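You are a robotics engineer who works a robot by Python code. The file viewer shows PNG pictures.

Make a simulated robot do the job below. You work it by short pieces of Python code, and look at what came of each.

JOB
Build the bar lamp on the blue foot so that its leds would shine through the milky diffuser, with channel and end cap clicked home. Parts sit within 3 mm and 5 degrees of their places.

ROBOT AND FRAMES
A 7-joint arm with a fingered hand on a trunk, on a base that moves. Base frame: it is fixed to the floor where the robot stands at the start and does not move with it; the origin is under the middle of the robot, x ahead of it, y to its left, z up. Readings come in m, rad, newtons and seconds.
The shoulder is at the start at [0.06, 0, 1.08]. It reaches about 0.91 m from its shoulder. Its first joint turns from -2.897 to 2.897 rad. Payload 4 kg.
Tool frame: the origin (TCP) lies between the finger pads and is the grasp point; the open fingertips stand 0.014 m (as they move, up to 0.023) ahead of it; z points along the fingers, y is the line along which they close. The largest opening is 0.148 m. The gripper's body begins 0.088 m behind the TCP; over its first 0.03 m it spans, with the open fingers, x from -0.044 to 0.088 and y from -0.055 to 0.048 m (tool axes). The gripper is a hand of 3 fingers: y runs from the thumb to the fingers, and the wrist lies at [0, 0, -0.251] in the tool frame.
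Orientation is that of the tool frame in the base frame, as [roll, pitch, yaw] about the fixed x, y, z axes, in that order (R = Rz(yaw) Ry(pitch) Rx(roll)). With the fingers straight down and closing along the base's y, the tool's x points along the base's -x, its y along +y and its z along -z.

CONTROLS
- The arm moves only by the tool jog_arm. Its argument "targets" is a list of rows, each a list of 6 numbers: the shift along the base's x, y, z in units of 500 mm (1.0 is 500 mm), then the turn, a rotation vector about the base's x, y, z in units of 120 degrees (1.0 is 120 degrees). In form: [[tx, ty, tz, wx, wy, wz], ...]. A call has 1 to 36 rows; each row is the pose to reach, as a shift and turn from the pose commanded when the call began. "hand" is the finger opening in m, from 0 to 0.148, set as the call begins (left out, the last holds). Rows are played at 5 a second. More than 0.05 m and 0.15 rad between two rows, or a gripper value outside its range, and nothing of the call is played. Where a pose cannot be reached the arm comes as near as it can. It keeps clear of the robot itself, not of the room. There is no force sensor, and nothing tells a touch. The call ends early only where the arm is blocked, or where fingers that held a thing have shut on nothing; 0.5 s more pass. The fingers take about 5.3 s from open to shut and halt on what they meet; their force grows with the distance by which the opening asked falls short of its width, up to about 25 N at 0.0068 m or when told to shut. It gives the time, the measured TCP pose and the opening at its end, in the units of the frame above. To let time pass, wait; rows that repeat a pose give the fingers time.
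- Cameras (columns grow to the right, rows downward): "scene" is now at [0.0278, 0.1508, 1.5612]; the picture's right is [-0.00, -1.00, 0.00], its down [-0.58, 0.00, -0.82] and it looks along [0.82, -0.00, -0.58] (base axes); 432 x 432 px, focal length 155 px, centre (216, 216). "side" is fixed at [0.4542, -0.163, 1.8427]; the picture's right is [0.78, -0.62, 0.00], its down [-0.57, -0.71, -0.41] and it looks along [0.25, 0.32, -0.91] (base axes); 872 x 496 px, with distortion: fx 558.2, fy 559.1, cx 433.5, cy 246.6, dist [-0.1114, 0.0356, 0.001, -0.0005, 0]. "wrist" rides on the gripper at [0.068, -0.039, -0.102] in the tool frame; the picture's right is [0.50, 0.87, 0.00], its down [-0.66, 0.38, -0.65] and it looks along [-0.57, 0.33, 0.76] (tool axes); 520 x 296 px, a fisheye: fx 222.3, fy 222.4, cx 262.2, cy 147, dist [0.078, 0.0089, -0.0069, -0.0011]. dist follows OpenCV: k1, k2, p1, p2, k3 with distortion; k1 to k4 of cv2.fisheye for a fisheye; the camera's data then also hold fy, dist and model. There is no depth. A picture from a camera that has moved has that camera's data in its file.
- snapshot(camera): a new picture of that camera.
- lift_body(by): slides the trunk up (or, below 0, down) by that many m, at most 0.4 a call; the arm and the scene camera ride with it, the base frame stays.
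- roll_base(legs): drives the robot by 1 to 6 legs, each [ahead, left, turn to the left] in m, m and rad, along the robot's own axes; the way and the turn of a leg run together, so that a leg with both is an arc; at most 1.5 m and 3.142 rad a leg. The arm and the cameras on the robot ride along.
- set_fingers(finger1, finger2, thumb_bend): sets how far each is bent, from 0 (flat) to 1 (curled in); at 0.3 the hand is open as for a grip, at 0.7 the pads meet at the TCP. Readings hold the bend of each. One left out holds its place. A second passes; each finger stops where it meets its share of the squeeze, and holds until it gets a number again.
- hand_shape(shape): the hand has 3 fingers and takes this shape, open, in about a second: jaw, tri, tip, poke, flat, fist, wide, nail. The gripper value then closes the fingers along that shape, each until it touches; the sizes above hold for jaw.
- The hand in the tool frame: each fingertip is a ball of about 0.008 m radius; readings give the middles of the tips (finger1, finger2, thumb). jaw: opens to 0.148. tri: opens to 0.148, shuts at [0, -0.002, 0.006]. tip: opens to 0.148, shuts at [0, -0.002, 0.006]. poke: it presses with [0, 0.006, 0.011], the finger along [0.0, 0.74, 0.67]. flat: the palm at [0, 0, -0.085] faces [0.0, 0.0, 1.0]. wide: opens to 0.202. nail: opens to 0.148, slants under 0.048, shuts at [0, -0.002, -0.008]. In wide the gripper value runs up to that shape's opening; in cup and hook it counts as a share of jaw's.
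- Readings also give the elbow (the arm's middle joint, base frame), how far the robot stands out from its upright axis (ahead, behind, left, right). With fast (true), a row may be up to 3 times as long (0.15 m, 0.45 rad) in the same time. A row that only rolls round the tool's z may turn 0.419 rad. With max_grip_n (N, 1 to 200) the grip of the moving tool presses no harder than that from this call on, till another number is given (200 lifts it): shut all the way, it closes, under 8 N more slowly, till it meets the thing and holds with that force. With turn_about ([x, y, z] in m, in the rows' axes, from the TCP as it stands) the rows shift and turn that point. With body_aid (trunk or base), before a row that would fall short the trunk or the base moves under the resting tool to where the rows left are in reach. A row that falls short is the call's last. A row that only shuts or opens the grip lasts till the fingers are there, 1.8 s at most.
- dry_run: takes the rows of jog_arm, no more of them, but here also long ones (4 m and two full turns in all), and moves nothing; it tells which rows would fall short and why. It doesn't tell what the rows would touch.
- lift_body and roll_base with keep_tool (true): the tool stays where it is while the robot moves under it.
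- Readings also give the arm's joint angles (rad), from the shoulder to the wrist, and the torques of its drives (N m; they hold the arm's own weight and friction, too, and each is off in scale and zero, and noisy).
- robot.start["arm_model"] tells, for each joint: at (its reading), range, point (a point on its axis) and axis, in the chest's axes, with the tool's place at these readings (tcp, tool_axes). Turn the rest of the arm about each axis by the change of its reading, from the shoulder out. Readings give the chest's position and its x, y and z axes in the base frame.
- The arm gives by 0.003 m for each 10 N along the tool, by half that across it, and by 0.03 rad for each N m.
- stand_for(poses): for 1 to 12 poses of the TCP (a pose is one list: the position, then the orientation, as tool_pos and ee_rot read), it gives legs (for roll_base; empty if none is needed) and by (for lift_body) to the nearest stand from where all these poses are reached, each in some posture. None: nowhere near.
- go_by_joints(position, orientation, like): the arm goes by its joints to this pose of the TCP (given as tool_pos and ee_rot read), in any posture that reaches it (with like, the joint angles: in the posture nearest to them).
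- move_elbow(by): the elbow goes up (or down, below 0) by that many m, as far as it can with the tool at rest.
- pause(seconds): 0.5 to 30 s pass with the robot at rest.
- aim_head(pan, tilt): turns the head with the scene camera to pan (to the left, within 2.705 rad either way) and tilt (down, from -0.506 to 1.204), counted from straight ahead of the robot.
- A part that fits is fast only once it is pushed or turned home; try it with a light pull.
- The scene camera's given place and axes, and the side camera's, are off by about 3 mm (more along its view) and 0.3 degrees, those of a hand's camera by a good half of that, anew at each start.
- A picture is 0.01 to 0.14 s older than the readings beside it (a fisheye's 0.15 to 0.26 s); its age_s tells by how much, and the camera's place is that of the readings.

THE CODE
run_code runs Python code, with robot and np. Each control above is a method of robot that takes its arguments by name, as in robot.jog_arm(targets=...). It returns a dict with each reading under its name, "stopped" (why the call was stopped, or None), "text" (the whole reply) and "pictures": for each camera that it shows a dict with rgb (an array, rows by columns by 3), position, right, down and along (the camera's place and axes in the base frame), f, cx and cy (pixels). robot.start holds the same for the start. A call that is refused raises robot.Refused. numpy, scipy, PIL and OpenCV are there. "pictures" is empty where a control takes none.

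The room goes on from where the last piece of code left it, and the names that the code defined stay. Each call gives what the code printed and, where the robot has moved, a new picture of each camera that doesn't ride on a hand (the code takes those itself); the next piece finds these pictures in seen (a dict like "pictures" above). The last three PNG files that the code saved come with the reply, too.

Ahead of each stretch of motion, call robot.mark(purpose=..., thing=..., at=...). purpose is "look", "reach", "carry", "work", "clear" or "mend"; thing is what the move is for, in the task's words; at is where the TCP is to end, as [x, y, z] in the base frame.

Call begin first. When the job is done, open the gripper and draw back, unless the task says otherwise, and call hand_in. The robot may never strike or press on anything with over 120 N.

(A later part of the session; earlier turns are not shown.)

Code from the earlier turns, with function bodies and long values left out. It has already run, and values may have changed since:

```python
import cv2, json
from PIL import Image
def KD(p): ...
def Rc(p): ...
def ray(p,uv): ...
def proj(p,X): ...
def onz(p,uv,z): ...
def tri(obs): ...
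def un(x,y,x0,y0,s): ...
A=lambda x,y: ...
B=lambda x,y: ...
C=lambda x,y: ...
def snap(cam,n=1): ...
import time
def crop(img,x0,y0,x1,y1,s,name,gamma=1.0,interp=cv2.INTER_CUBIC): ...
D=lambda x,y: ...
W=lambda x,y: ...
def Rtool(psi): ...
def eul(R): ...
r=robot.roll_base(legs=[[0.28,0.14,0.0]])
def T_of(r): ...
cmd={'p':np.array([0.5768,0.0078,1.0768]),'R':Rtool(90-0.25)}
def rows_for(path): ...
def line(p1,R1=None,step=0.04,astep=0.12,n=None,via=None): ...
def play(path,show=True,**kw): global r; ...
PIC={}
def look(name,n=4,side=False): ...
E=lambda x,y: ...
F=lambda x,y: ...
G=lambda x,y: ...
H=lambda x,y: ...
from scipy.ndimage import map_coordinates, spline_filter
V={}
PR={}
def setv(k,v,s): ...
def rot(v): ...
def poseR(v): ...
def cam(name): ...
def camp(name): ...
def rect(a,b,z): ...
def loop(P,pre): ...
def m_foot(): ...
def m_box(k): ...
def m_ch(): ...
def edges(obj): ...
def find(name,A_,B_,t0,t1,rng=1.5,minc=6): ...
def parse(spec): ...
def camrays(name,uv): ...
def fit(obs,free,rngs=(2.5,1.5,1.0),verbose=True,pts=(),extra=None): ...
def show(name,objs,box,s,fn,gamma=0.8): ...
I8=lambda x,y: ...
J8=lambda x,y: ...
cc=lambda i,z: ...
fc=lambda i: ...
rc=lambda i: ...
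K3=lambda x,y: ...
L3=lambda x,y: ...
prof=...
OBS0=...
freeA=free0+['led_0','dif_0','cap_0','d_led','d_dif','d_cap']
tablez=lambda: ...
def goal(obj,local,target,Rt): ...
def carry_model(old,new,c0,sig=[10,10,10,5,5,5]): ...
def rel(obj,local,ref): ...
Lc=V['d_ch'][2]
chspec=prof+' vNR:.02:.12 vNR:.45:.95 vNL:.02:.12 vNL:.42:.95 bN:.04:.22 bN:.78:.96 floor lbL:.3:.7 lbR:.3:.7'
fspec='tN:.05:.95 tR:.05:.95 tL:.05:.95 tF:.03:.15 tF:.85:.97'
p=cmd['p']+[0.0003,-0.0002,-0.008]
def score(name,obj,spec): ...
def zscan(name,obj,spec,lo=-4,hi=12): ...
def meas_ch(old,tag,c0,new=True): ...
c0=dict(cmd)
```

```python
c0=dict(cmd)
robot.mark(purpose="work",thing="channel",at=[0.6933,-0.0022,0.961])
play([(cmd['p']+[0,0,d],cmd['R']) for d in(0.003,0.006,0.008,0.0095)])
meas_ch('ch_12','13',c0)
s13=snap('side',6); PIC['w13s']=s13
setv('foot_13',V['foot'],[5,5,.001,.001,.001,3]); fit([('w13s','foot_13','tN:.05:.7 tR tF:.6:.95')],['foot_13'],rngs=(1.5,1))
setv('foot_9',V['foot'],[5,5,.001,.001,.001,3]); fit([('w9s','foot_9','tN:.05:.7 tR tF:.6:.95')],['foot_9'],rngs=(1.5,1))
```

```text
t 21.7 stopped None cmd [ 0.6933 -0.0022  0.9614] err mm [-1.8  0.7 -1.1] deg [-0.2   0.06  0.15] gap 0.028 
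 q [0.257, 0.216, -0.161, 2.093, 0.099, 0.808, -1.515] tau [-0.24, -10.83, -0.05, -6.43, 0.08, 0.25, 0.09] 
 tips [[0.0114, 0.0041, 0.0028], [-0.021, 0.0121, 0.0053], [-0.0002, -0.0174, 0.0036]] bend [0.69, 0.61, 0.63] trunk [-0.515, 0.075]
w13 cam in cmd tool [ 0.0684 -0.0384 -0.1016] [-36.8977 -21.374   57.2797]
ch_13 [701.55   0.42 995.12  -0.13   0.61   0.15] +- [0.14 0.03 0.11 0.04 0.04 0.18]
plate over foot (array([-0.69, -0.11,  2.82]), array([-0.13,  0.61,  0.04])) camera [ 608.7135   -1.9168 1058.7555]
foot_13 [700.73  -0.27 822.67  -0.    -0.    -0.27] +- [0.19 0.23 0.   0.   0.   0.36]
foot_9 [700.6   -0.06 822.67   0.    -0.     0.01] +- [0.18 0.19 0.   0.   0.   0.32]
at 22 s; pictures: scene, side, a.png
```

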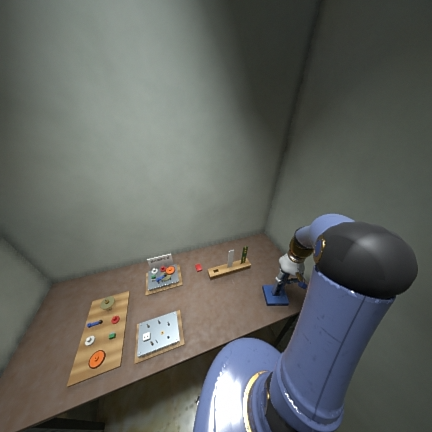

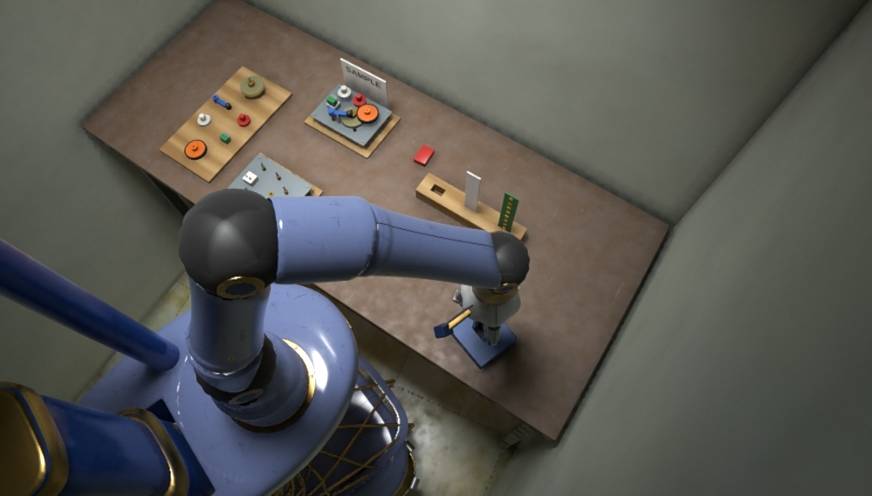

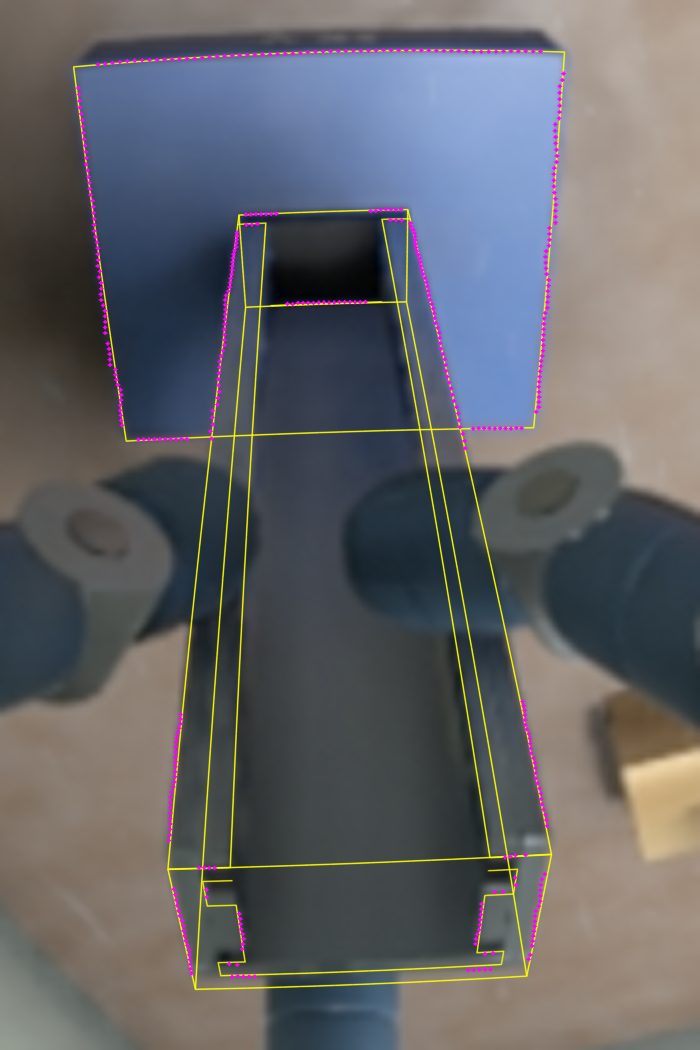

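```python
def samp(name,X):
    uv=proj(camp(name),X); P=PIC[name]
    return np.mean([map_coordinates(P['_s'][c],[uv[:,1],uv[:,0]],order=3,prefilter=False,mode='nearest') for c in range(3)],0)
def score(name,obj,spec):
    a,b,h,pl,g,rb,d0,d1,l0,l1=V['d_ch']; m=(g+rb)/2; v=V[obj]; R=poseR(v)
    dk=np.array([[x,s*m,0] for s in(1,-1) for x in((d0+d1)/2-1,(d0+d1)/2,(d0+d1)/2+1,(l0+l1)/2)]); br=np.array([[x,s*m,0] for s in(1,-1) for x in((d0-a)/2,d1+1.2,l0-1.2,(l1+a)/2)])
    return samp(name,br@R.T+v[:3]).mean()-samp(name,dk@R.T+v[:3]).mean()
meas_ch('ch_12','13',c0,new=False); print(cam('w10')[0],cam('w9')[0])
c0=dict(cmd)
play([(cmd['p']+[0,0,d],cmd['R']) for d in(0.002,0.004)])
meas_ch('ch_13','14',c0)
```

```text
ch_13 [ 700.96    0.5  1003.5    -0.16    0.61    0.69] +- [0.17 0.05 0.12 0.04 0.06 0.3 ]
plate over foot (array([-1.28, -0.11, 11.21]), array([-0.15,  0.61,  0.58])) camera [ 608.71     -1.9122 1058.7575]
[ 608.1074   -2.1407 1067.893 ] [ 608.536    -2.0793 1076.9205]
t 22.6 stopped None cmd [ 0.6933 -0.0022  0.9654] err mm [-0.5  0.5 -2.1] deg [-0.2   0.06  0.15] gap 0.0263 
 q [0.257, 0.211, -0.161, 2.086, 0.096, 0.82, -1.511] tau [-0.72, -12.53, 0.29, -7.09, 0.26, 0.12, 0.09] 
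 tips [[0.0128, 0.0045, 0.0033], [-0.021, 0.0121, 0.0053], [-0.0009, -0.0191, 0.0049]] bend [0.68, 0.61, 0.63] trunk [-0.515, 0.075]
w14 cam in cmd tool [ 0.0674 -0.0396 -0.1006] [-36.7766 -21.4675  57.1344]
ch_14 [700.93   0.31 999.1   -0.08   0.9   -0.22] +- [0.17 0.04 0.14 0.04 0.05 0.24]
plate over foot (array([-2.17, -0.06,  6.81]), array([-0.08,  0.9 , -0.32])) camera [ 608.9983   -2.3654 1061.6962]
at 23 s; pictures: scene, side, a.png
```

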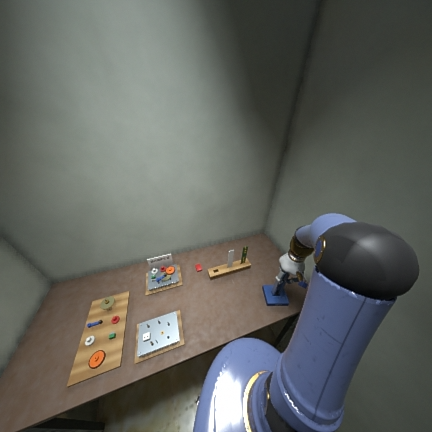

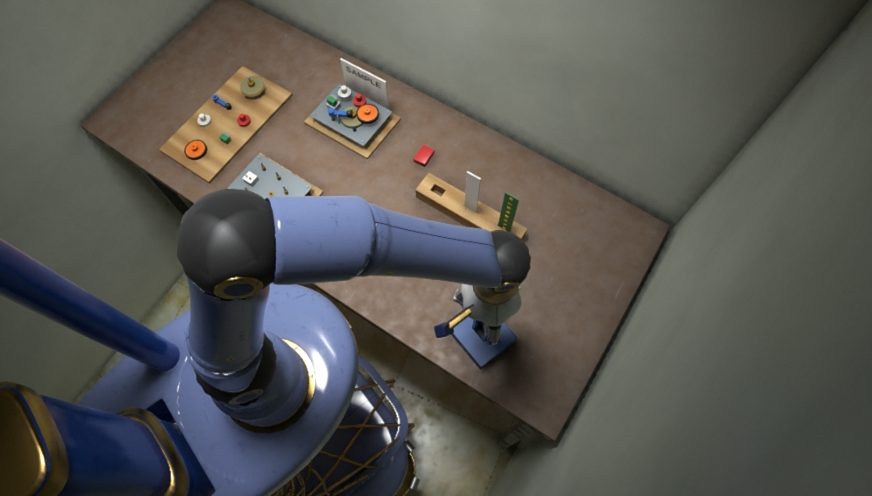

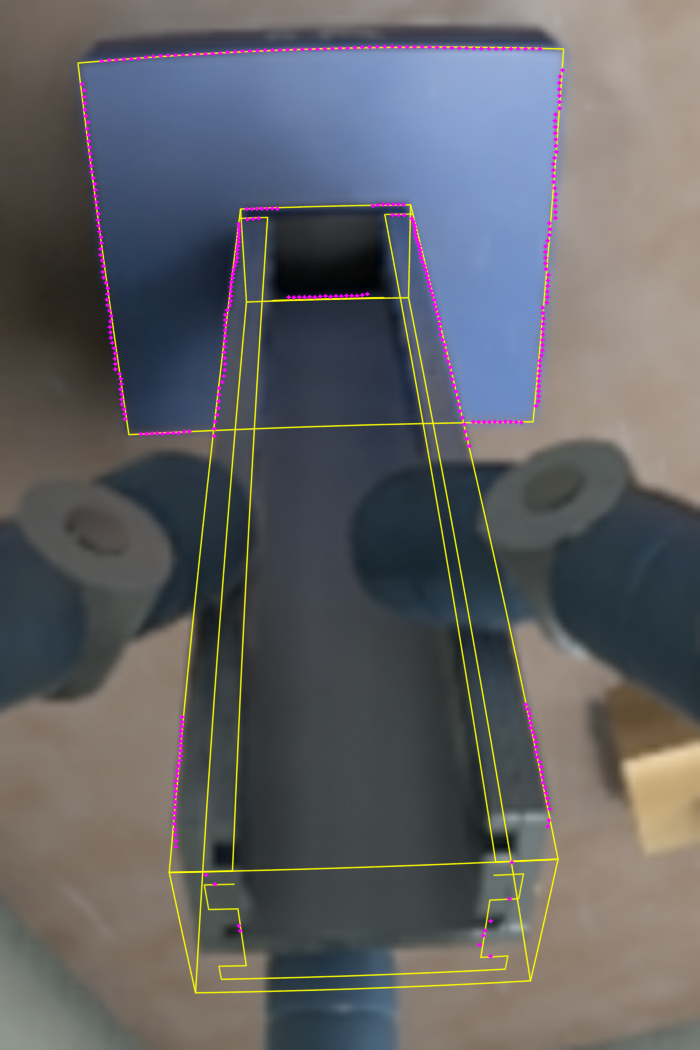

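```python
for tag in('13','14'):
    setv('ch_'+tag,V['ch_12'],[10,10,10,5,5,5]); zscan('w'+tag,'ch_'+tag,prof,-3,6)
    fit([('w'+tag,'ch_'+tag,chspec)],['ch_'+tag],rngs=(1.5,1.0),verbose=1); print(rel('ch_'+tag,[0,0,-Lc],'foot'))
show('w14',[('foot','tN tR tL tF'),('ch_14','')],(195,10,335,220),5,'a.png')
```

```text
ch_13 [700.75   0.38 994.28  -0.11   0.23   0.  ] +- [0.11 0.02 0.08 0.04 0.04 0.16]
(array([-0.37, -0.08,  1.98]), array([-0.11,  0.23, -0.1 ]))
ch_14 [700.49   0.45 994.18  -0.09   0.17   0.38] +- [0.12 0.03 0.08 0.04 0.04 0.16]
(array([-0.44,  0.04,  1.87]), array([-0.09,  0.17,  0.28]))
at 23 s; pictures: a.png
```

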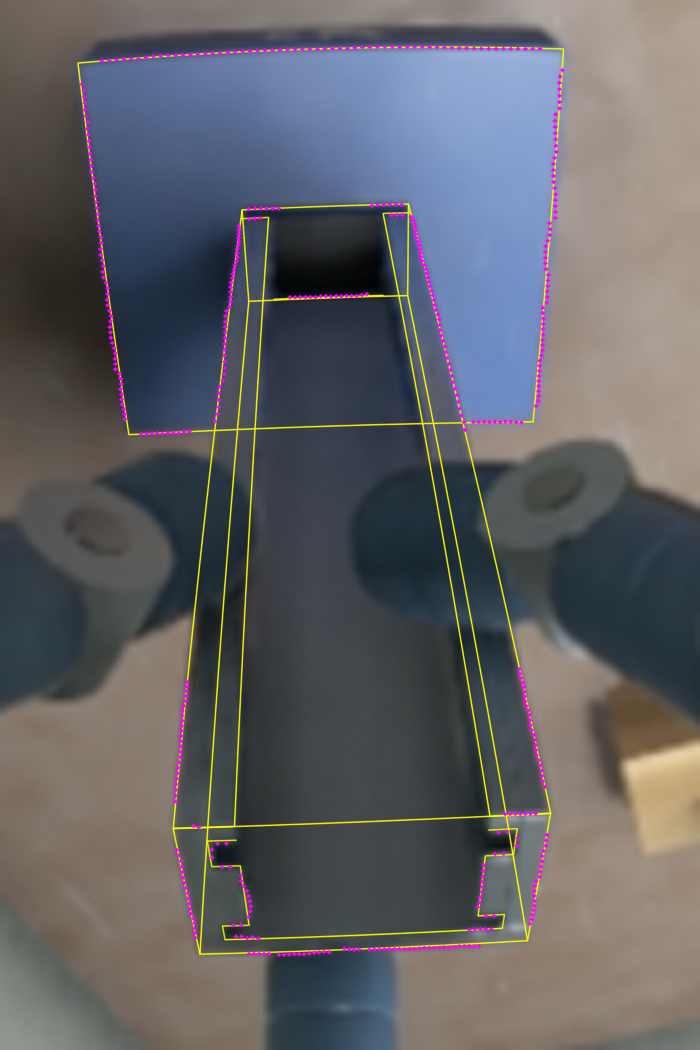

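```python
robot.mark(purpose="clear",thing="channel",at=[0.694,-0.001,1.03])
play([(cmd['p']+[0,0,-0.003],cmd['R']),(cmd['p']+[0,0,-0.004],cmd['R']),(cmd['p']+[0.0005,0.0005,-0.004],cmd['R'])],hand=0.062)
w=look('w15',2); crop(w['avg'],160,10,360,220,4,'a.png',0.8);
```

```text
t 23.7 stopped None cmd [ 0.6938 -0.0017  0.9614] err mm [-0.2  1.4 -0.6] deg [-0.36  0.02  0.09] gap 0.0583 
 q [0.257, 0.216, -0.159, 2.089, 0.098, 0.81, -1.513] tau [-0.05, -9.63, -0.09, -5.37, -0.02, 0.17, 0.08] 
 tips [[0.0323, 0.018, 0.0051], [-0.0314, 0.0183, 0.006], [0.0002, -0.0352, 0.0048]] bend [0.55, 0.55, 0.55] trunk [-0.515, 0.075]
w15 cam in cmd tool [ 0.0682 -0.0389 -0.1023] [-36.8819 -21.5733  57.1163]
at 24 s; pictures: scene, side, a.png
```

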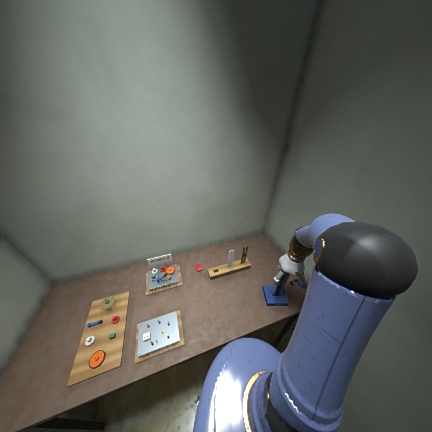

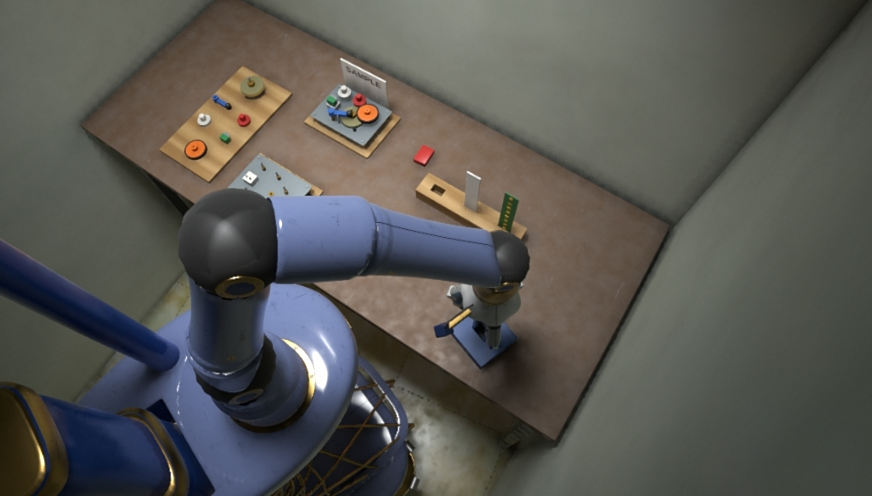

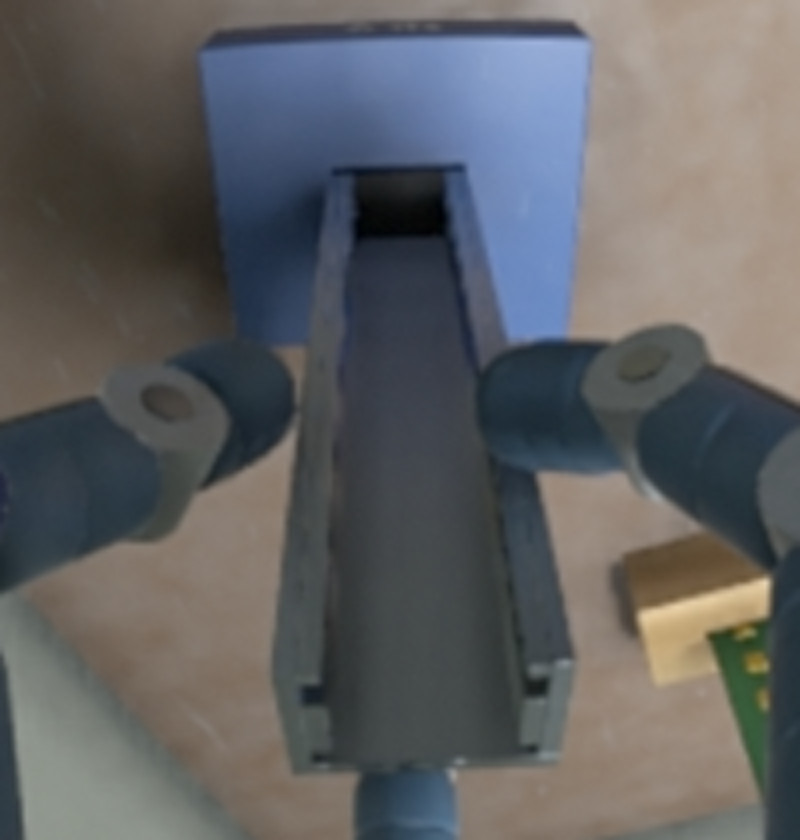

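```python
def look(name,n=4,side=False,wait=0.4):
    time.sleep(wait)
    w=snap('wrist',n); w['cmd']=dict(cmd); w['r']={k:v for k,v in r.items() if k!='pictures'}; PIC[name]=w
    if side: PIC[name+'s']=snap('side',n)
    return w
play(line([0.695,-0.001,1.02],step=0.025))
w=look('w16',6)
robot.mark(purpose="reach",thing="led strip",at=[0.872,0.134,0.965])
play(line([0.8725,0.1340,0.992],Rtool(18.5),via=[[0.72,0.02,1.05],[0.8725,0.134,1.05]],step=0.035),hand=0.04)
w=look('w17',6,side=True)
crop(PIC['w16']['avg'],200,10,330,170,7,'a.png',0.8); crop(w['avg'],0,0,520,296,3,'b.png',0.8); crop(PIC['w17s']['avg'],455,285,525,355,14,'c.png',0.8);
```

```text
t 24.9 stopped None cmd [ 0.695 -0.001  1.02 ] err mm [-0.6  0.1  0.3] deg [-0.18 -0.02  0.04] gap 0.061 
 q [0.246, 0.126, -0.161, 1.998, 0.068, 0.99, -1.475] tau [-0.04, -8.57, 0.19, -6.0, 0.03, 0.16, 0.06] 
 tips [[0.034, 0.0189, 0.0066], [-0.0342, 0.0189, 0.0061], [-0.0002, -0.0388, 0.0064]] bend [0.53, 0.53, 0.54] trunk [-0.515, 0.075]
t 27.2 stopped None cmd [0.8725 0.134  0.992 ] err mm [ 1.2 -1.  -0.8] deg [-0.14  0.05 -0.15] gap 0.0389 
 q [-0.106, 0.611, -0.173, 1.372, 0.103, 1.169, -0.403] tau [0.33, -16.19, -0.26, -5.84, 0.03, 0.11, 0.06] 
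 tips [[0.024, 0.0138, 0.006], [-0.0238, 0.0138, 0.0062], [0.0002, -0.0287, 0.0057]] bend [0.59, 0.59, 0.59] trunk [-0.515, 0.075]
at 27 s; pictures: scene, side, a.png, b.png, c.png
```

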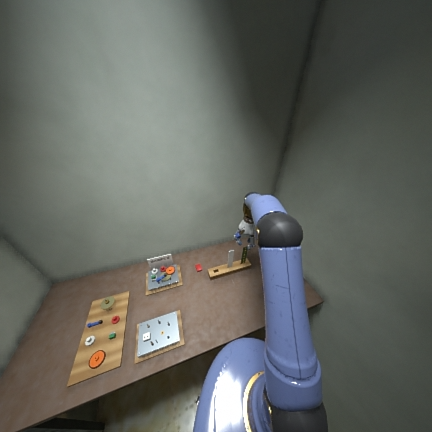

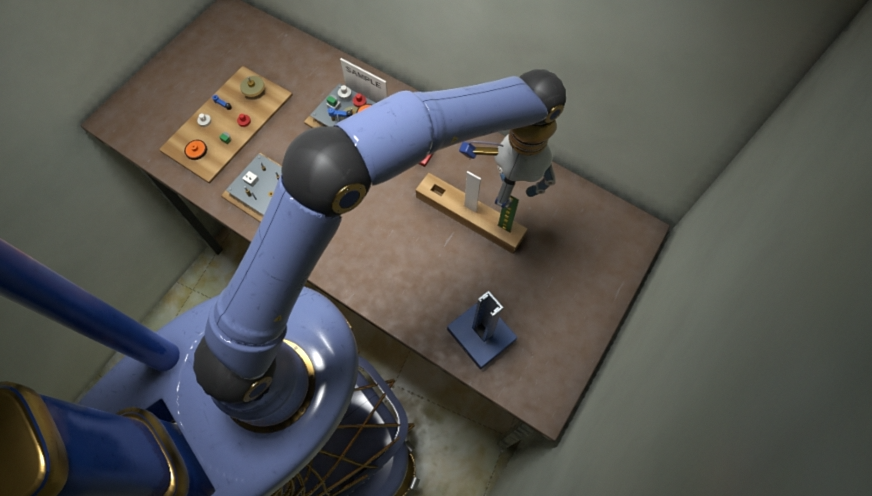

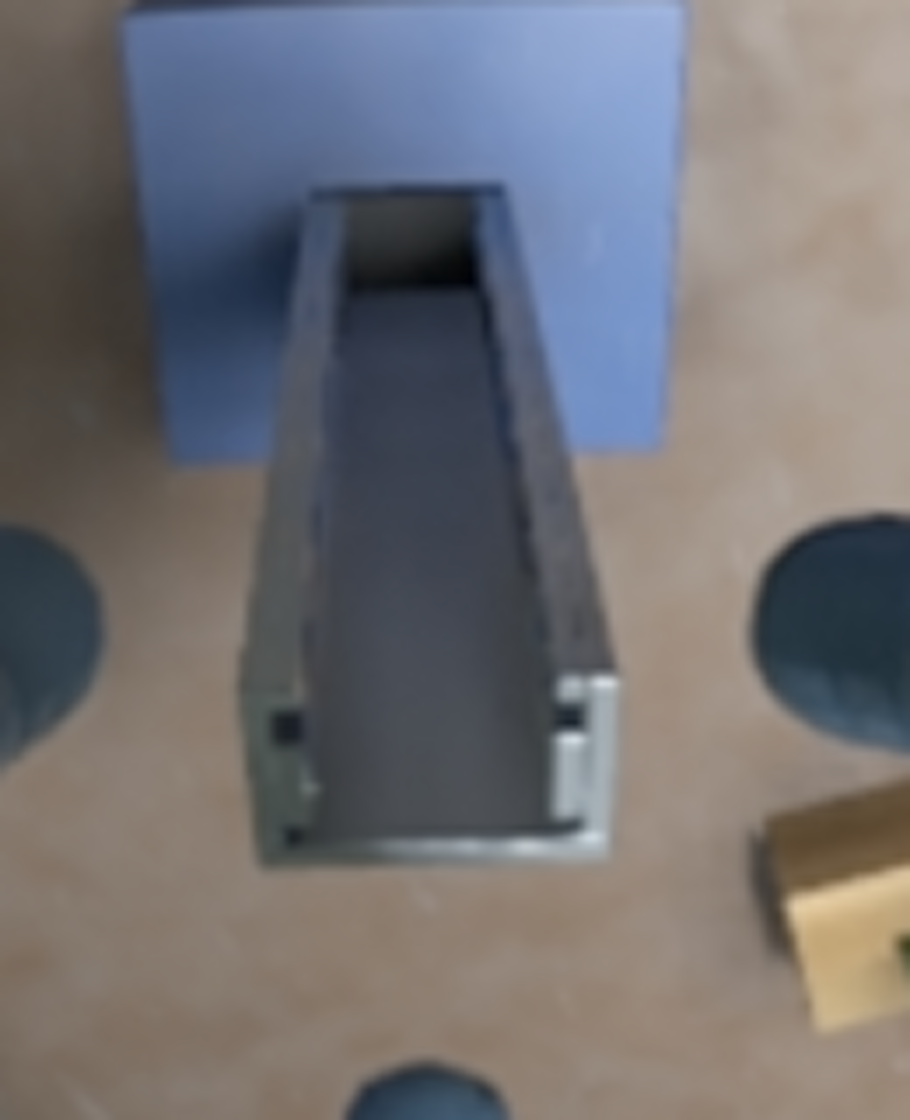

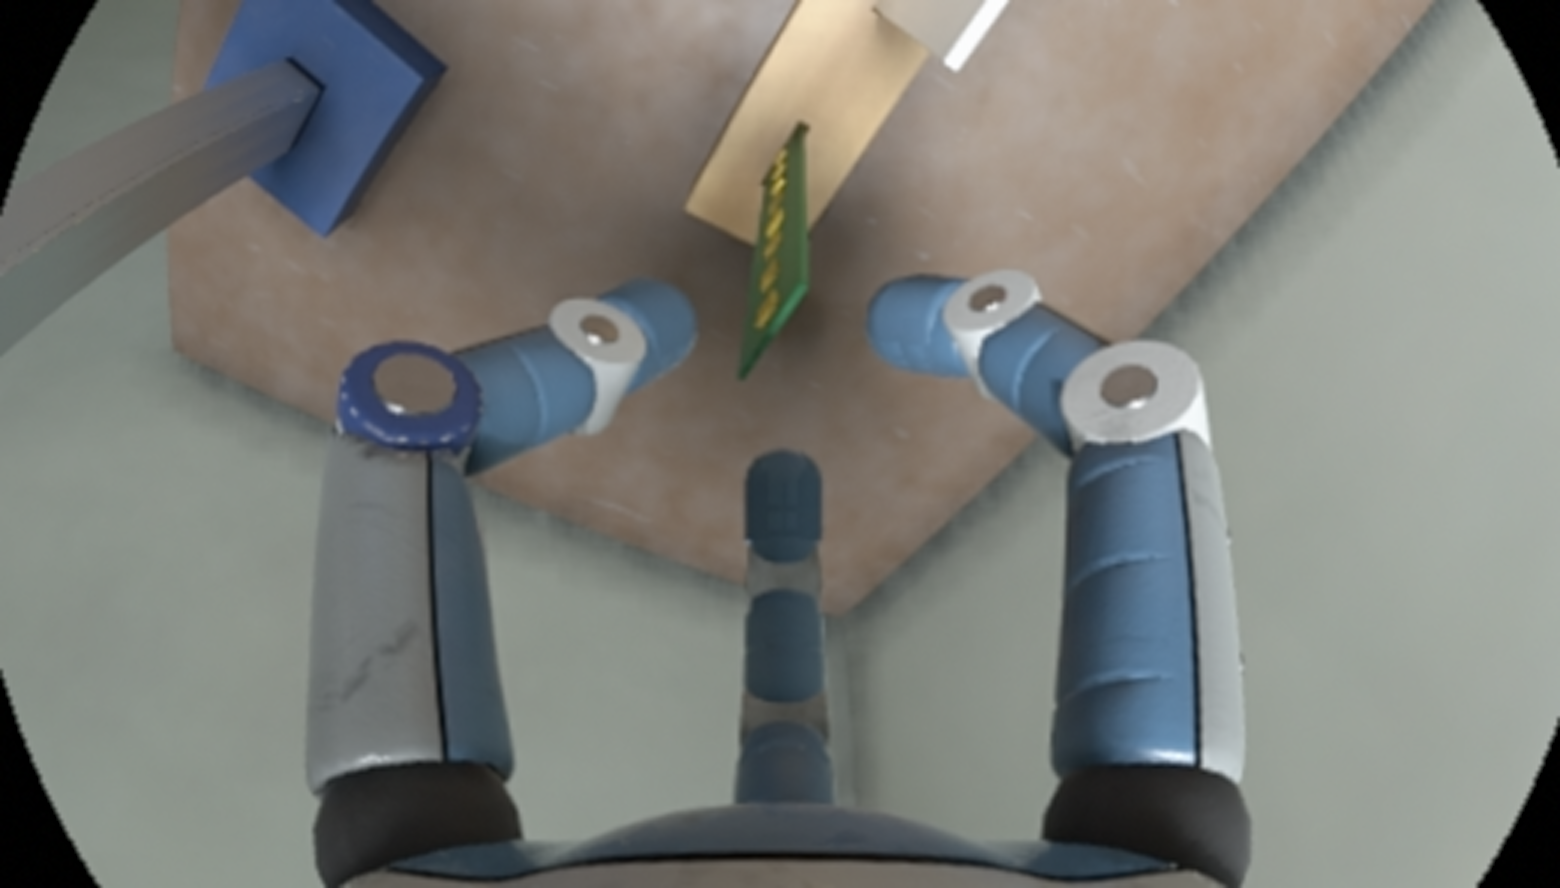

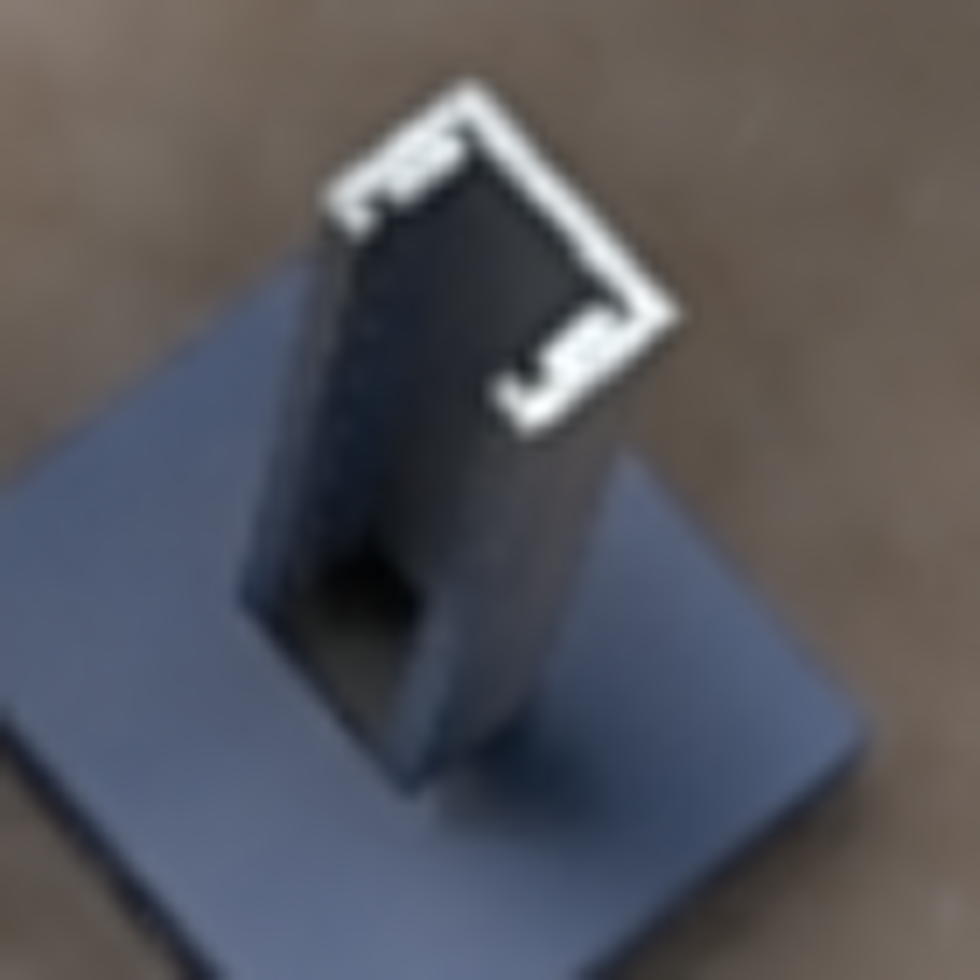

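```python
setv('ch_F',V['ch_12'],[5,5,5,1,1,2])
rk17='tN:.03:.4 tR:.35:.9 tF:.6:.85'
fit([('w17','rack',rk17),('w17','foot','tF tL:.5:.95 tR:.05:.45')],['c_w17'],rngs=(2,1))
fit([('w16','foot',fspec),('w16','ch_F','tF tL tR')],['c_w16'],rngs=(2.5,1))
OBS1=[o for o in OBS0 if not(o[1]=='cap_0' or o[0]=='w8s')]+[('w17','rack',rk17),('w17','foot','tF tL:.5:.95 tR:.05:.45 bL:.5:.95'),('w17','led_0','vNR:.1:.8 vFL:.03:.8 tF tN'),('w17','dif_0','tF:.35:.9 tN:.1:.6 vFR:.05:.2 tR:.4:.6'),
('w16','foot',fspec),('w16','ch_F',prof+' vNR:.03:.95 vNL:.03:.95 bN floor'),('w16','rack','tN:.01:.08 tR'),('w17s','foot','tN tR tF:.6:.95 tL:.05:.7'),('w17s','ch_F','tF tL tR l1:.25:.75 ribL ribR bN vFR:.45:.8'),('w17','ch_F','vFR:.3:.95 bL bF')]
freeB=[k for k in freeA if 'cap' not in k]+['c_w16','c_w17','ch_F']
fit(OBS1,freeB,rngs=(1.5,1.0),verbose=2,extra=tablez)
show('w17',[('led_0',''),('rack','tN tR tF'),('dif_0','')],(220,0,345,135),8,'a.png')
crop(PIC['w17']['avg'],65,0,155,85,10,'b.png',0.7); crop(PIC['w17']['avg'],235,35,285,132,10,'c.png',0.7);
```

```text
c_w17 [ 0.22  0.77  0.01 -0.02  0.22 -0.13] +- [0.44 0.5  0.48 0.11 0.09 0.05]
c_w16 [-0.63 -1.12 -0.48 -0.01 -0.09  0.03] +- [0.19 0.21 0.32 0.06 0.07 0.07]
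he [ 0.2  -1.42 -1.02  0.02  0.22  0.25] +- [0.91 1.12 1.2  0.08 0.09 0.1 ]
sidecam [ 0.95 -3.89 -2.21 -0.15 -0.06 -0.03] +- [1.44 1.48 2.12 0.07 0.08 0.1 ]
foot [700.15   0.17 822.29  -0.    -0.     0.14] +- [0.89 0.88 1.48 0.   0.   0.14]
d_foot [44.85 49.78 24.42 -8.77  8.15  7.61 13.5  14.25] +- [0.11 0.11 0.24 0.14 0.12 0.29 0.3  0.49]
rack [847.32 210.61 830.25   0.    -0.    18.12] +- [1.01 1.02 1.49 0.   0.   0.13]
d_rack [ 25.08 120.33  32.42] +- [0.08 0.27 0.22]
ch_0 [ 822.19  286.53 1001.84    0.01    0.01   18.12] +- [1.05 1.07 1.4  0.05 0.05 0.2 ]
ch_8 [ 701.79   39.01 1027.32   -1.44    2.45    1.18] +- [0.98 0.97 1.44 0.14 0.14 0.21]
d_ch [ 10.89  17.95 169.87   5.99  14.96  12.06  -8.77  -4.8    5.5    7.98] +- [0.05 0.05 0.52 0.31 0.06 0.05 0.07 0.07 0.08 0.07]
c_w0 [ 0.03  0.4   0.02 -0.1  -0.01 -0.1 ] +- [0.89 0.82 0.93 0.08 0.1  0.1 ]
c_w1 [ 0.39 -0.92 -0.12  0.03 -0.11 -0.11] +- [0.7  0.7  0.59 0.09 0.09 0.07]
c_w2 [-1.06  0.1  -0.79  0.11 -0.01  0.17] +- [0.58 0.55 0.55 0.08 0.08 0.08]
c_w3 [ 0.46 -0.47  0.35 -0.02  0.06  0.2 ] +- [0.61 0.56 0.56 0.07 0.08 0.07]
c_w8 [ 0.7   0.6   0.69 -0.03  0.08  0.05] +- [0.69 0.68 0.58 0.12 0.12 0.12]
led_0 [869.17 133.08 967.47   0.48  -1.19  18.11] +- [0.95 0.95 1.41 0.14 0.13 0.28]
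dif_0 [842.59 209.16 969.8    0.67  -1.49  17.71] +- [0.98 0.99 1.42 0.14 0.18 0.43]
d_led [  0.94  13.98 160.  ] +- [0.04 0.1  0.01]
d_dif [  1.58  13.95 160.  ] +- [0.04 0.09 0.01]
c_w16 [-0.62 -0.47  0.04  0.14 -0.09  0.04] +- [0.58 0.56 0.51 0.08 0.08 0.08]
c_w17 [ 0.15  0.4  -0.45 -0.13  0.21 -0.11] +- [0.77 0.69 0.68 0.09 0.09 0.07]
ch_F [700.46   0.42 993.72  -0.12   0.2    0.54] +- [0.87 0.85 1.41 0.09 0.08 0.22]

  sd0 foot: tF +0.18/0.12  tR -0.01/0.03  tN +0.03/0.06  tL +0.38/0.18  sF -0.20/0.04  sR +0.11/0.33  sN +0.17/0.20  sL -0.19/0.06  fF +0.39/0.08  
  sd0 rack: tN -0.03/0.07  bN +0.00/0.10  tR -0.03/0.12  tL +0.10/0.05  tF -0.11/0.08  tF -0.11/0.10  tF -0.09/0.09  
  sd0 ch_0: tF -0.08/0.04  tL -0.09/0.06  tR -0.17/0.09  vFR +0.14/0.20  vNL -0.09/0.24  bN -0.00/0.11  
  sd0 led_0: vNL +0.07/0.11  vFR +0.00/0.08  tF +0.60/0.09  
  sd0 dif_0: vNL -0.08/0.28  vFR +0.46/0.39  tF -0.20/0.05  tN -0.14/0.06  
  w0 foot: tF -0.14/0.07  tR -0.05/0.12  tL -0.04/0.20  tN -0.19/0.10  bN +0.11/0.15  
  w0 rack: tN -0.04/0.14  tN +0.07/0.15  bN -0.10/0.09  bN -0.01/0.13  
  w1 foot: tF -0.11/0.11  tR -0.03/0.08  tL -0.09/0.04  tN -0.12/0.09  bN +0.09/0.12  sF +0.08/0.06  sN +0.06/0.15  fF -0.13/0.11  
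  w1 rack: tN -0.12/0.16  bN -0.26/0.20  tR -0.09/0.19  tL -0.15/0.16  tF -0.15/0.28  tF +0.00/0.12  
  w1 ch_0: vFR +0.04/0.13  vNL -0.08/0.18  tF +0.89/0.67  
  w1 led_0: vNR -0.03/0.14  vNL -0.15/0.13  tF +0.17/0.06  
  w1 dif_0: vFR +0.07/0.35  vNL -0.02/0.21  tF +0.14/0.16  tN +0.66/0.15  
  w2 rack: tN -0.03/0.12  bN +0.12/0.09  bN -0.01/0.04  tL +0.04/0.17  tR +0.06/0.11  tF +0.14/0.26  
  w2 ch_0: tF -0.25/0.06  tL +0.00/0.14  tR +0.29/0.01  lipL -0.23/0.00  lipR +0.52/0.04  vNR -0.21/0.33  vNL -0.06/0.13  bN +0.08/0.09  floor -0.03/0.09  ribL +0.17/0.10  ribR -0.33/0.06  l1 -0.07/0.05  
  w2 dif_0: vNR -0.07/0.15  tF +0.18/0.06  tN +0.05/0.03  
  w3 rack: tN -0.02/0.10  bN -0.05/0.11  bN +0.17/0.09  tL -0.06/0.18  tR +0.03/0.13  tF +0.18/0.12  
  w3 ch_0: tF +0.37/0.06  tL +0.07/0.19  tR -0.22/0.16  lipL -0.06/0.32  lipR -0.22/0.05  d0L +0.02/0.03  d0R +0.20/0.03  d1L +0.04/0.00  d1R +0.15/0.03  dgL +0.21/0.03  dgR -0.57/0.15  ribL -0.11/0.07  ribR -0.05/0.29  l0L -0.02/0.00  l0R +0.32/0.03  l1 -0.56/0.18  l1 -0.38/0.10  vNR -0.03/0.25  vNL +0.07/0.12  bN -0.07/0.04  floor -0.05/0.06  
  w3 led_0: vNR +0.04/0.07  vFL -0.19/0.08  tF -0.32/0.07  tN +0.06/0.07  
  w3 dif_0: vNR +0.10/0.19  vFL +0.09/0.24  
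  w8 foot: tN -0.02/0.11  tR -0.01/0.23  tL +0.06/0.36  tF -0.12/0.19  sF -0.01/0.05  sR +0.06/0.11  sN -0.13/0.20  
  w8 ch_8: tF -0.04/0.19  tL -0.05/0.19  tR +0.09/0.10  lipL -0.20/0.35  lipR -0.06/0.12  d0L -0.02/0.02  d0R +0.04/0.00  d1L +0.15/0.00  d1R +0.04/0.05  dgL -0.13/0.12  dgR +0.01/0.07  ribL -0.08/0.14  ribR +0.55/0.66  l0L +0.17/0.02  l0R -0.15/0.10  l1 +0.05/0.30  l1 +0.19/0.04  vNR -0.10/0.15  vNR -0.03/0.25  vNL -0.09/0.14  vNL +0.04/0.12  bN -0.10/0.11  bN +0.01/0.06  floor +0.04/0.08  lbL +0.26/0.04  lbR -0.02/0.02  
  w17 rack: tN -0.00/0.10  tR +0.00/0.08  tF +0.09/0.08  
  w17 foot: tF +0.02/0.05  tL -0.05/0.04  tR -0.07/0.08  bL +0.00/0.05  
  w17 led_0: vNR -0.05/0.20  vFL +0.15/0.15  tF +0.02/0.12  tN -0.01/0.14  
  w17 dif_0: tF -0.05/0.07  tN -0.05/0.06  vFR -0.20/0.18  
  w16 foot: tN +0.02/0.09  tR +0.01/0.21  tL +0.06/0.36  tF +0.04/0.09  tF -0.21/0.05  
  w16 ch_F: tF -0.05/0.53  tL +0.25/0.16  tR -0.10/0.19  lipL -0.34/0.03  lipR -0.39/0.19  d0L +0.41/0.00  d0R -0.02/0.00  d1L -0.05/0.02  d1R -0.04/0.08  dgL -0.11/0.12  dgR +0.21/0.05  ribL -0.13/0.10  ribR -0.51/0.22  l0L +0.17/0.05  l0R +0.23/0.00  l1 +0.02/0.26  l1 +0.00/0.08  vNR +0.04/0.23  vNL +0.04/0.13  bN -0.06/0.10  floor +0.05/0.07  
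  w16 rack: tN +0.05/0.11  tR +0.03/0.13  
  w17s foot: tN +0.03/0.07  tR -0.01/0.05  tF +0.23/0.14  tL -0.09/0.32  
  w17s ch_F: tF -0.14/0.06  tL -0.14/0.05  tR -0.16/0.06  l1 +0.20/0.11  ribL +0.14/0.07  ribR -0.24/0.06  bN +0.15/0.08  vFR -0.18/0.15  
  w17 ch_F: vFR +0.01/0.16  bL -0.02/0.05  bF +0.92/0.65
at 27 s; pictures: a.png, b.png, c.png
```

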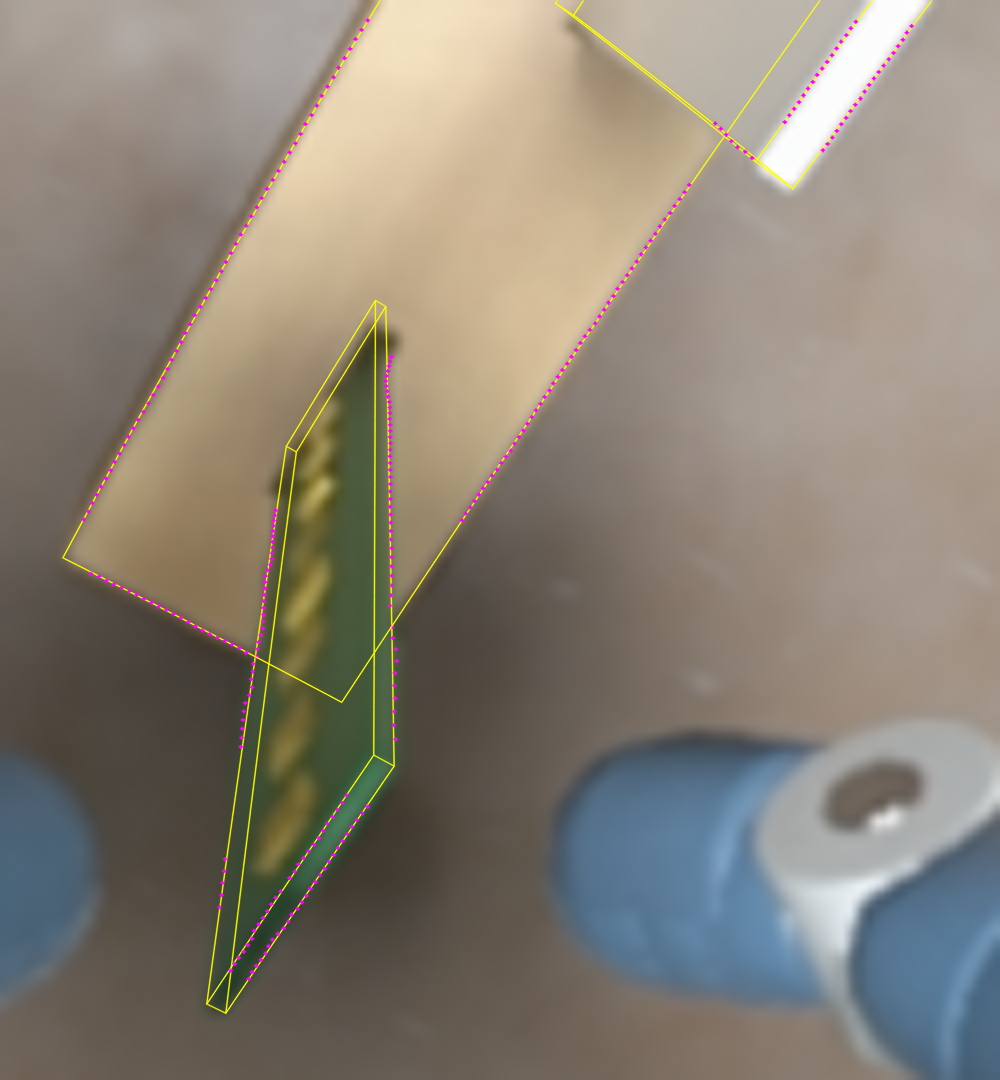

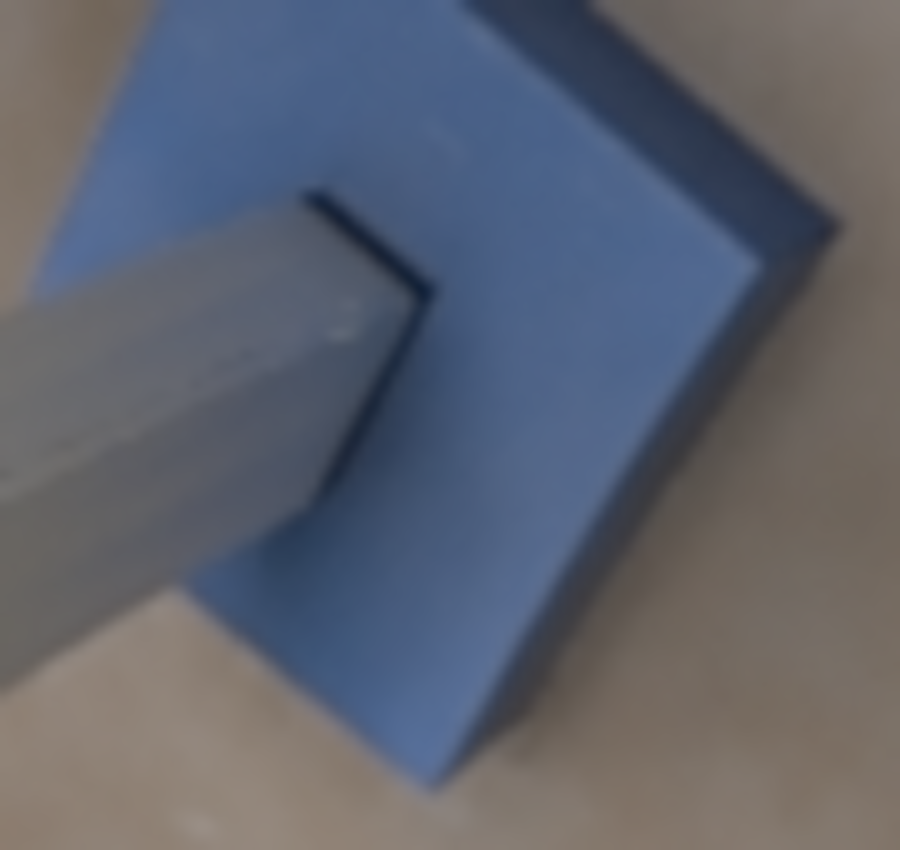

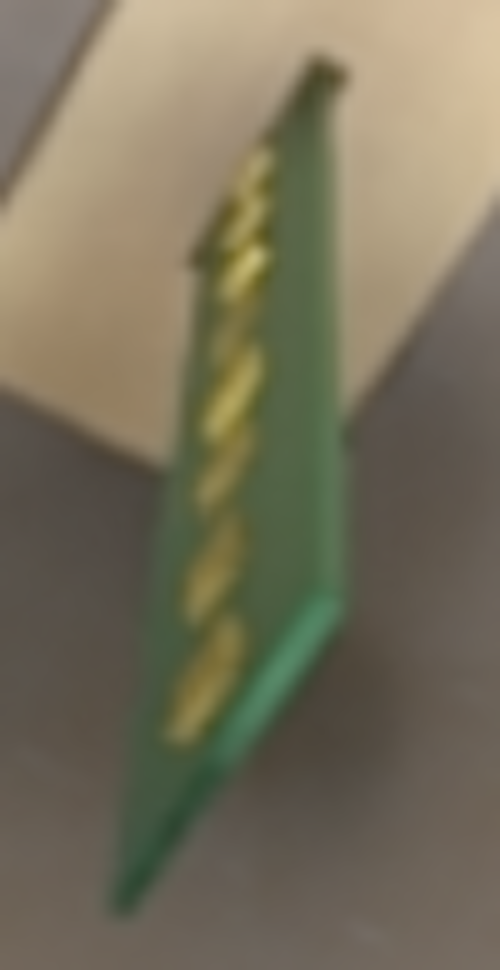

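```python
def onplane(name,uv,obj,n):
    p=camp(name); R=poseR(V[obj]); o=R.T@(p['position']-V[obj][:3]); d=R.T@ray(p,uv); return o+d*(n-o[0])/d[0]
for uv in [F(212,716),F(217,638),F(220,565),F(225,497),F(229,430),F(232,365),F(236,305)]: print(onplane('w1',uv,'led_0',-2))
for uv in [L3(232,655),L3(268,608),L3(348,549)]: print(onplane('w3',uv,'led_0',-2))
def tcp_of(name):
    o,R=cam(name); c=PIC[name]['cmd']; return o-R@V['he'][:3]-c['R']@np.array([68,-39,-102.])
for n in('w2','w3','w8','w16','w17'): print(n,tcp_of(n)-PIC[n]['cmd']['p']*1e3, np.array(PIC[n]['r']['tool_pos'])*1e3-PIC[n]['cmd']['p']*1e3)
name='w17'; im=crop(PIC[name]['avg'],170,80,350,190,7,None,0.9).copy()
for az in(30,150,270):
    X=tcp_of(name)+cmd['R']@np.array([28*np.cos(np.radians(az)),28*np.sin(np.radians(az)),6]); d=X-cam(name)[0]; d/=np.linalg.norm(d); a=np.cross(d,[0,0,1]);a/=np.linalg.norm(a);b=np.cross(d,a)
    cs=np.array([X+8*(np.cos(u)*a+np.sin(u)*b) for u in np.linspace(0,6.283,40)])
    cv2.polylines(im,[np.int32(((proj(camp(name),cs)+.5-[170,80])*7-.5)*16)],True,(255,255,0),1,cv2.LINE_AA,4)
Image.fromarray(im).save('a.png')
```

```text
[-2.     -0.1451 -7.9777]
[ -2.      -0.001  -26.2536]
[ -2.      -0.2266 -44.1265]
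[ -2.       0.0083 -61.6279]
[ -2.       0.0335 -79.6665]
[ -2.      -0.1536 -97.9948]
[  -2.       -0.0644 -115.7877]
[-2.      0.6438 -5.5785]
[ -2.      -1.2975 -13.437 ]
[ -2.       0.6452 -23.3436]
w2 [-1.8639  1.5622  1.7601] [-1.5  1.8  1. ]
w3 [-2.0665  1.6895 -0.2724] [-1.8  0.2 -1.1]
w8 [ 0.1903 -0.3283  0.8706] [-1.3 -1.5 -0.5]
w16 [-0.8041  1.1938 -1.8932] [-0.6  0.1  0.3]
w17 [ 0.2731 -0.498  -0.195 ] [ 1.2 -1.  -0.8]
at 27 s; pictures: a.png
```

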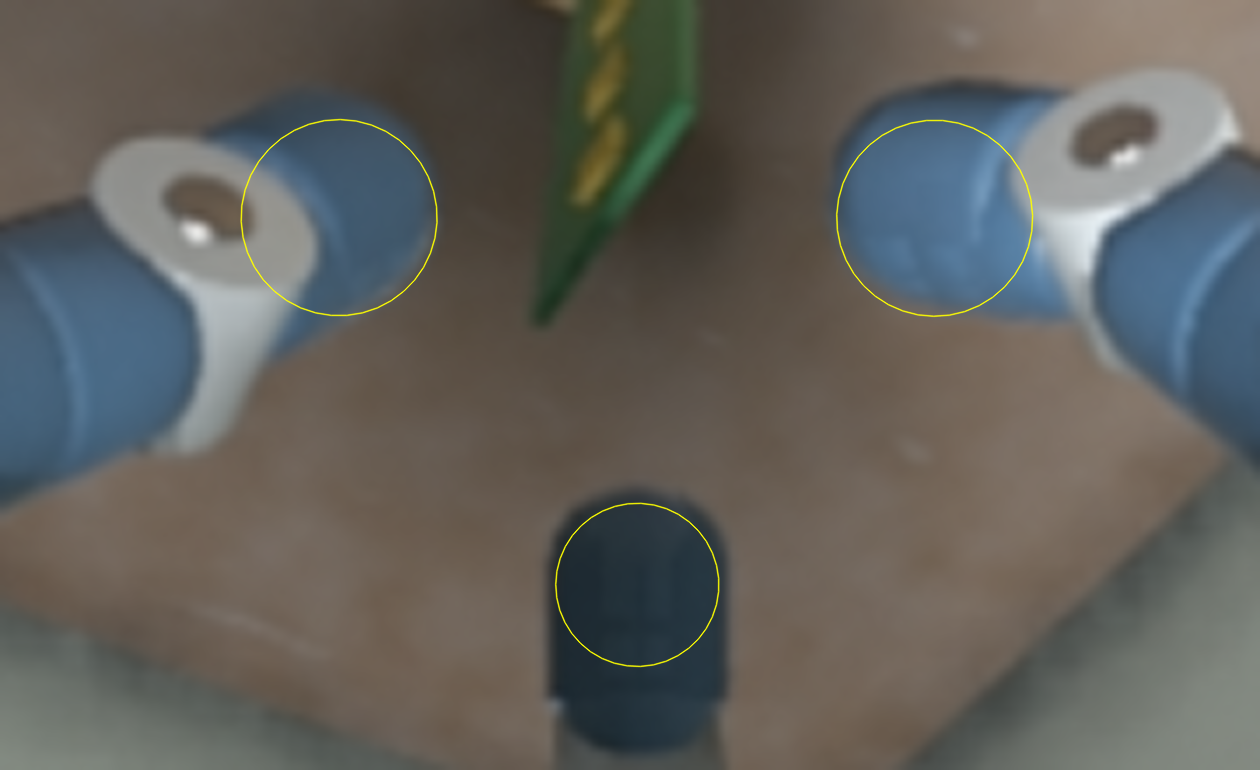

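```python
play(line([0.8720,0.1342,0.9648],Rtool(18.2),step=0.012),hand=0.02)
play(line(cmd['p'],n=1),hand=0.0,max_grip_n=12)
w=look('w18',4,wait=1.0); crop(w['avg'],170,20,350,190,6,'a.png',0.8);
```

```text
t 28.4 stopped None cmd [0.872  0.1342 0.9648] err mm [-0.3  0.5  0.8] deg [-0.21 -0.1  -0.2 ] gap 0.0179 
 q [-0.108, 0.634, -0.168, 1.415, 0.108, 1.1, -0.396] tau [-0.02, -16.35, -0.61, -5.68, -0.05, 0.19, 0.09] 
 tips [[0.009, 0.006, 0.0036], [-0.0103, 0.0069, 0.003], [-0.0001, -0.0141, 0.0039]] bend [0.7, 0.7, 0.65] trunk [-0.515, 0.075]
t 30.1 stopped None cmd [0.872  0.1342 0.9648] err mm [-0.5  0.4  0.8] deg [-0.25  0.02 -0.2 ] gap 0.0003 
 q [-0.108, 0.634, -0.168, 1.417, 0.108, 1.1, -0.396] tau [-0.07, -16.12, -0.5, -5.98, -0.01, 0.13, 0.07] 
 tips [[0.0064, 0.0038, 0.0054], [-0.0049, 0.0041, 0.0057], [-0.0004, -0.0086, 0.0069]] bend [0.7, 0.7, 0.7] trunk [-0.515, 0.075]
at 30 s; pictures: scene, side, a.png
```

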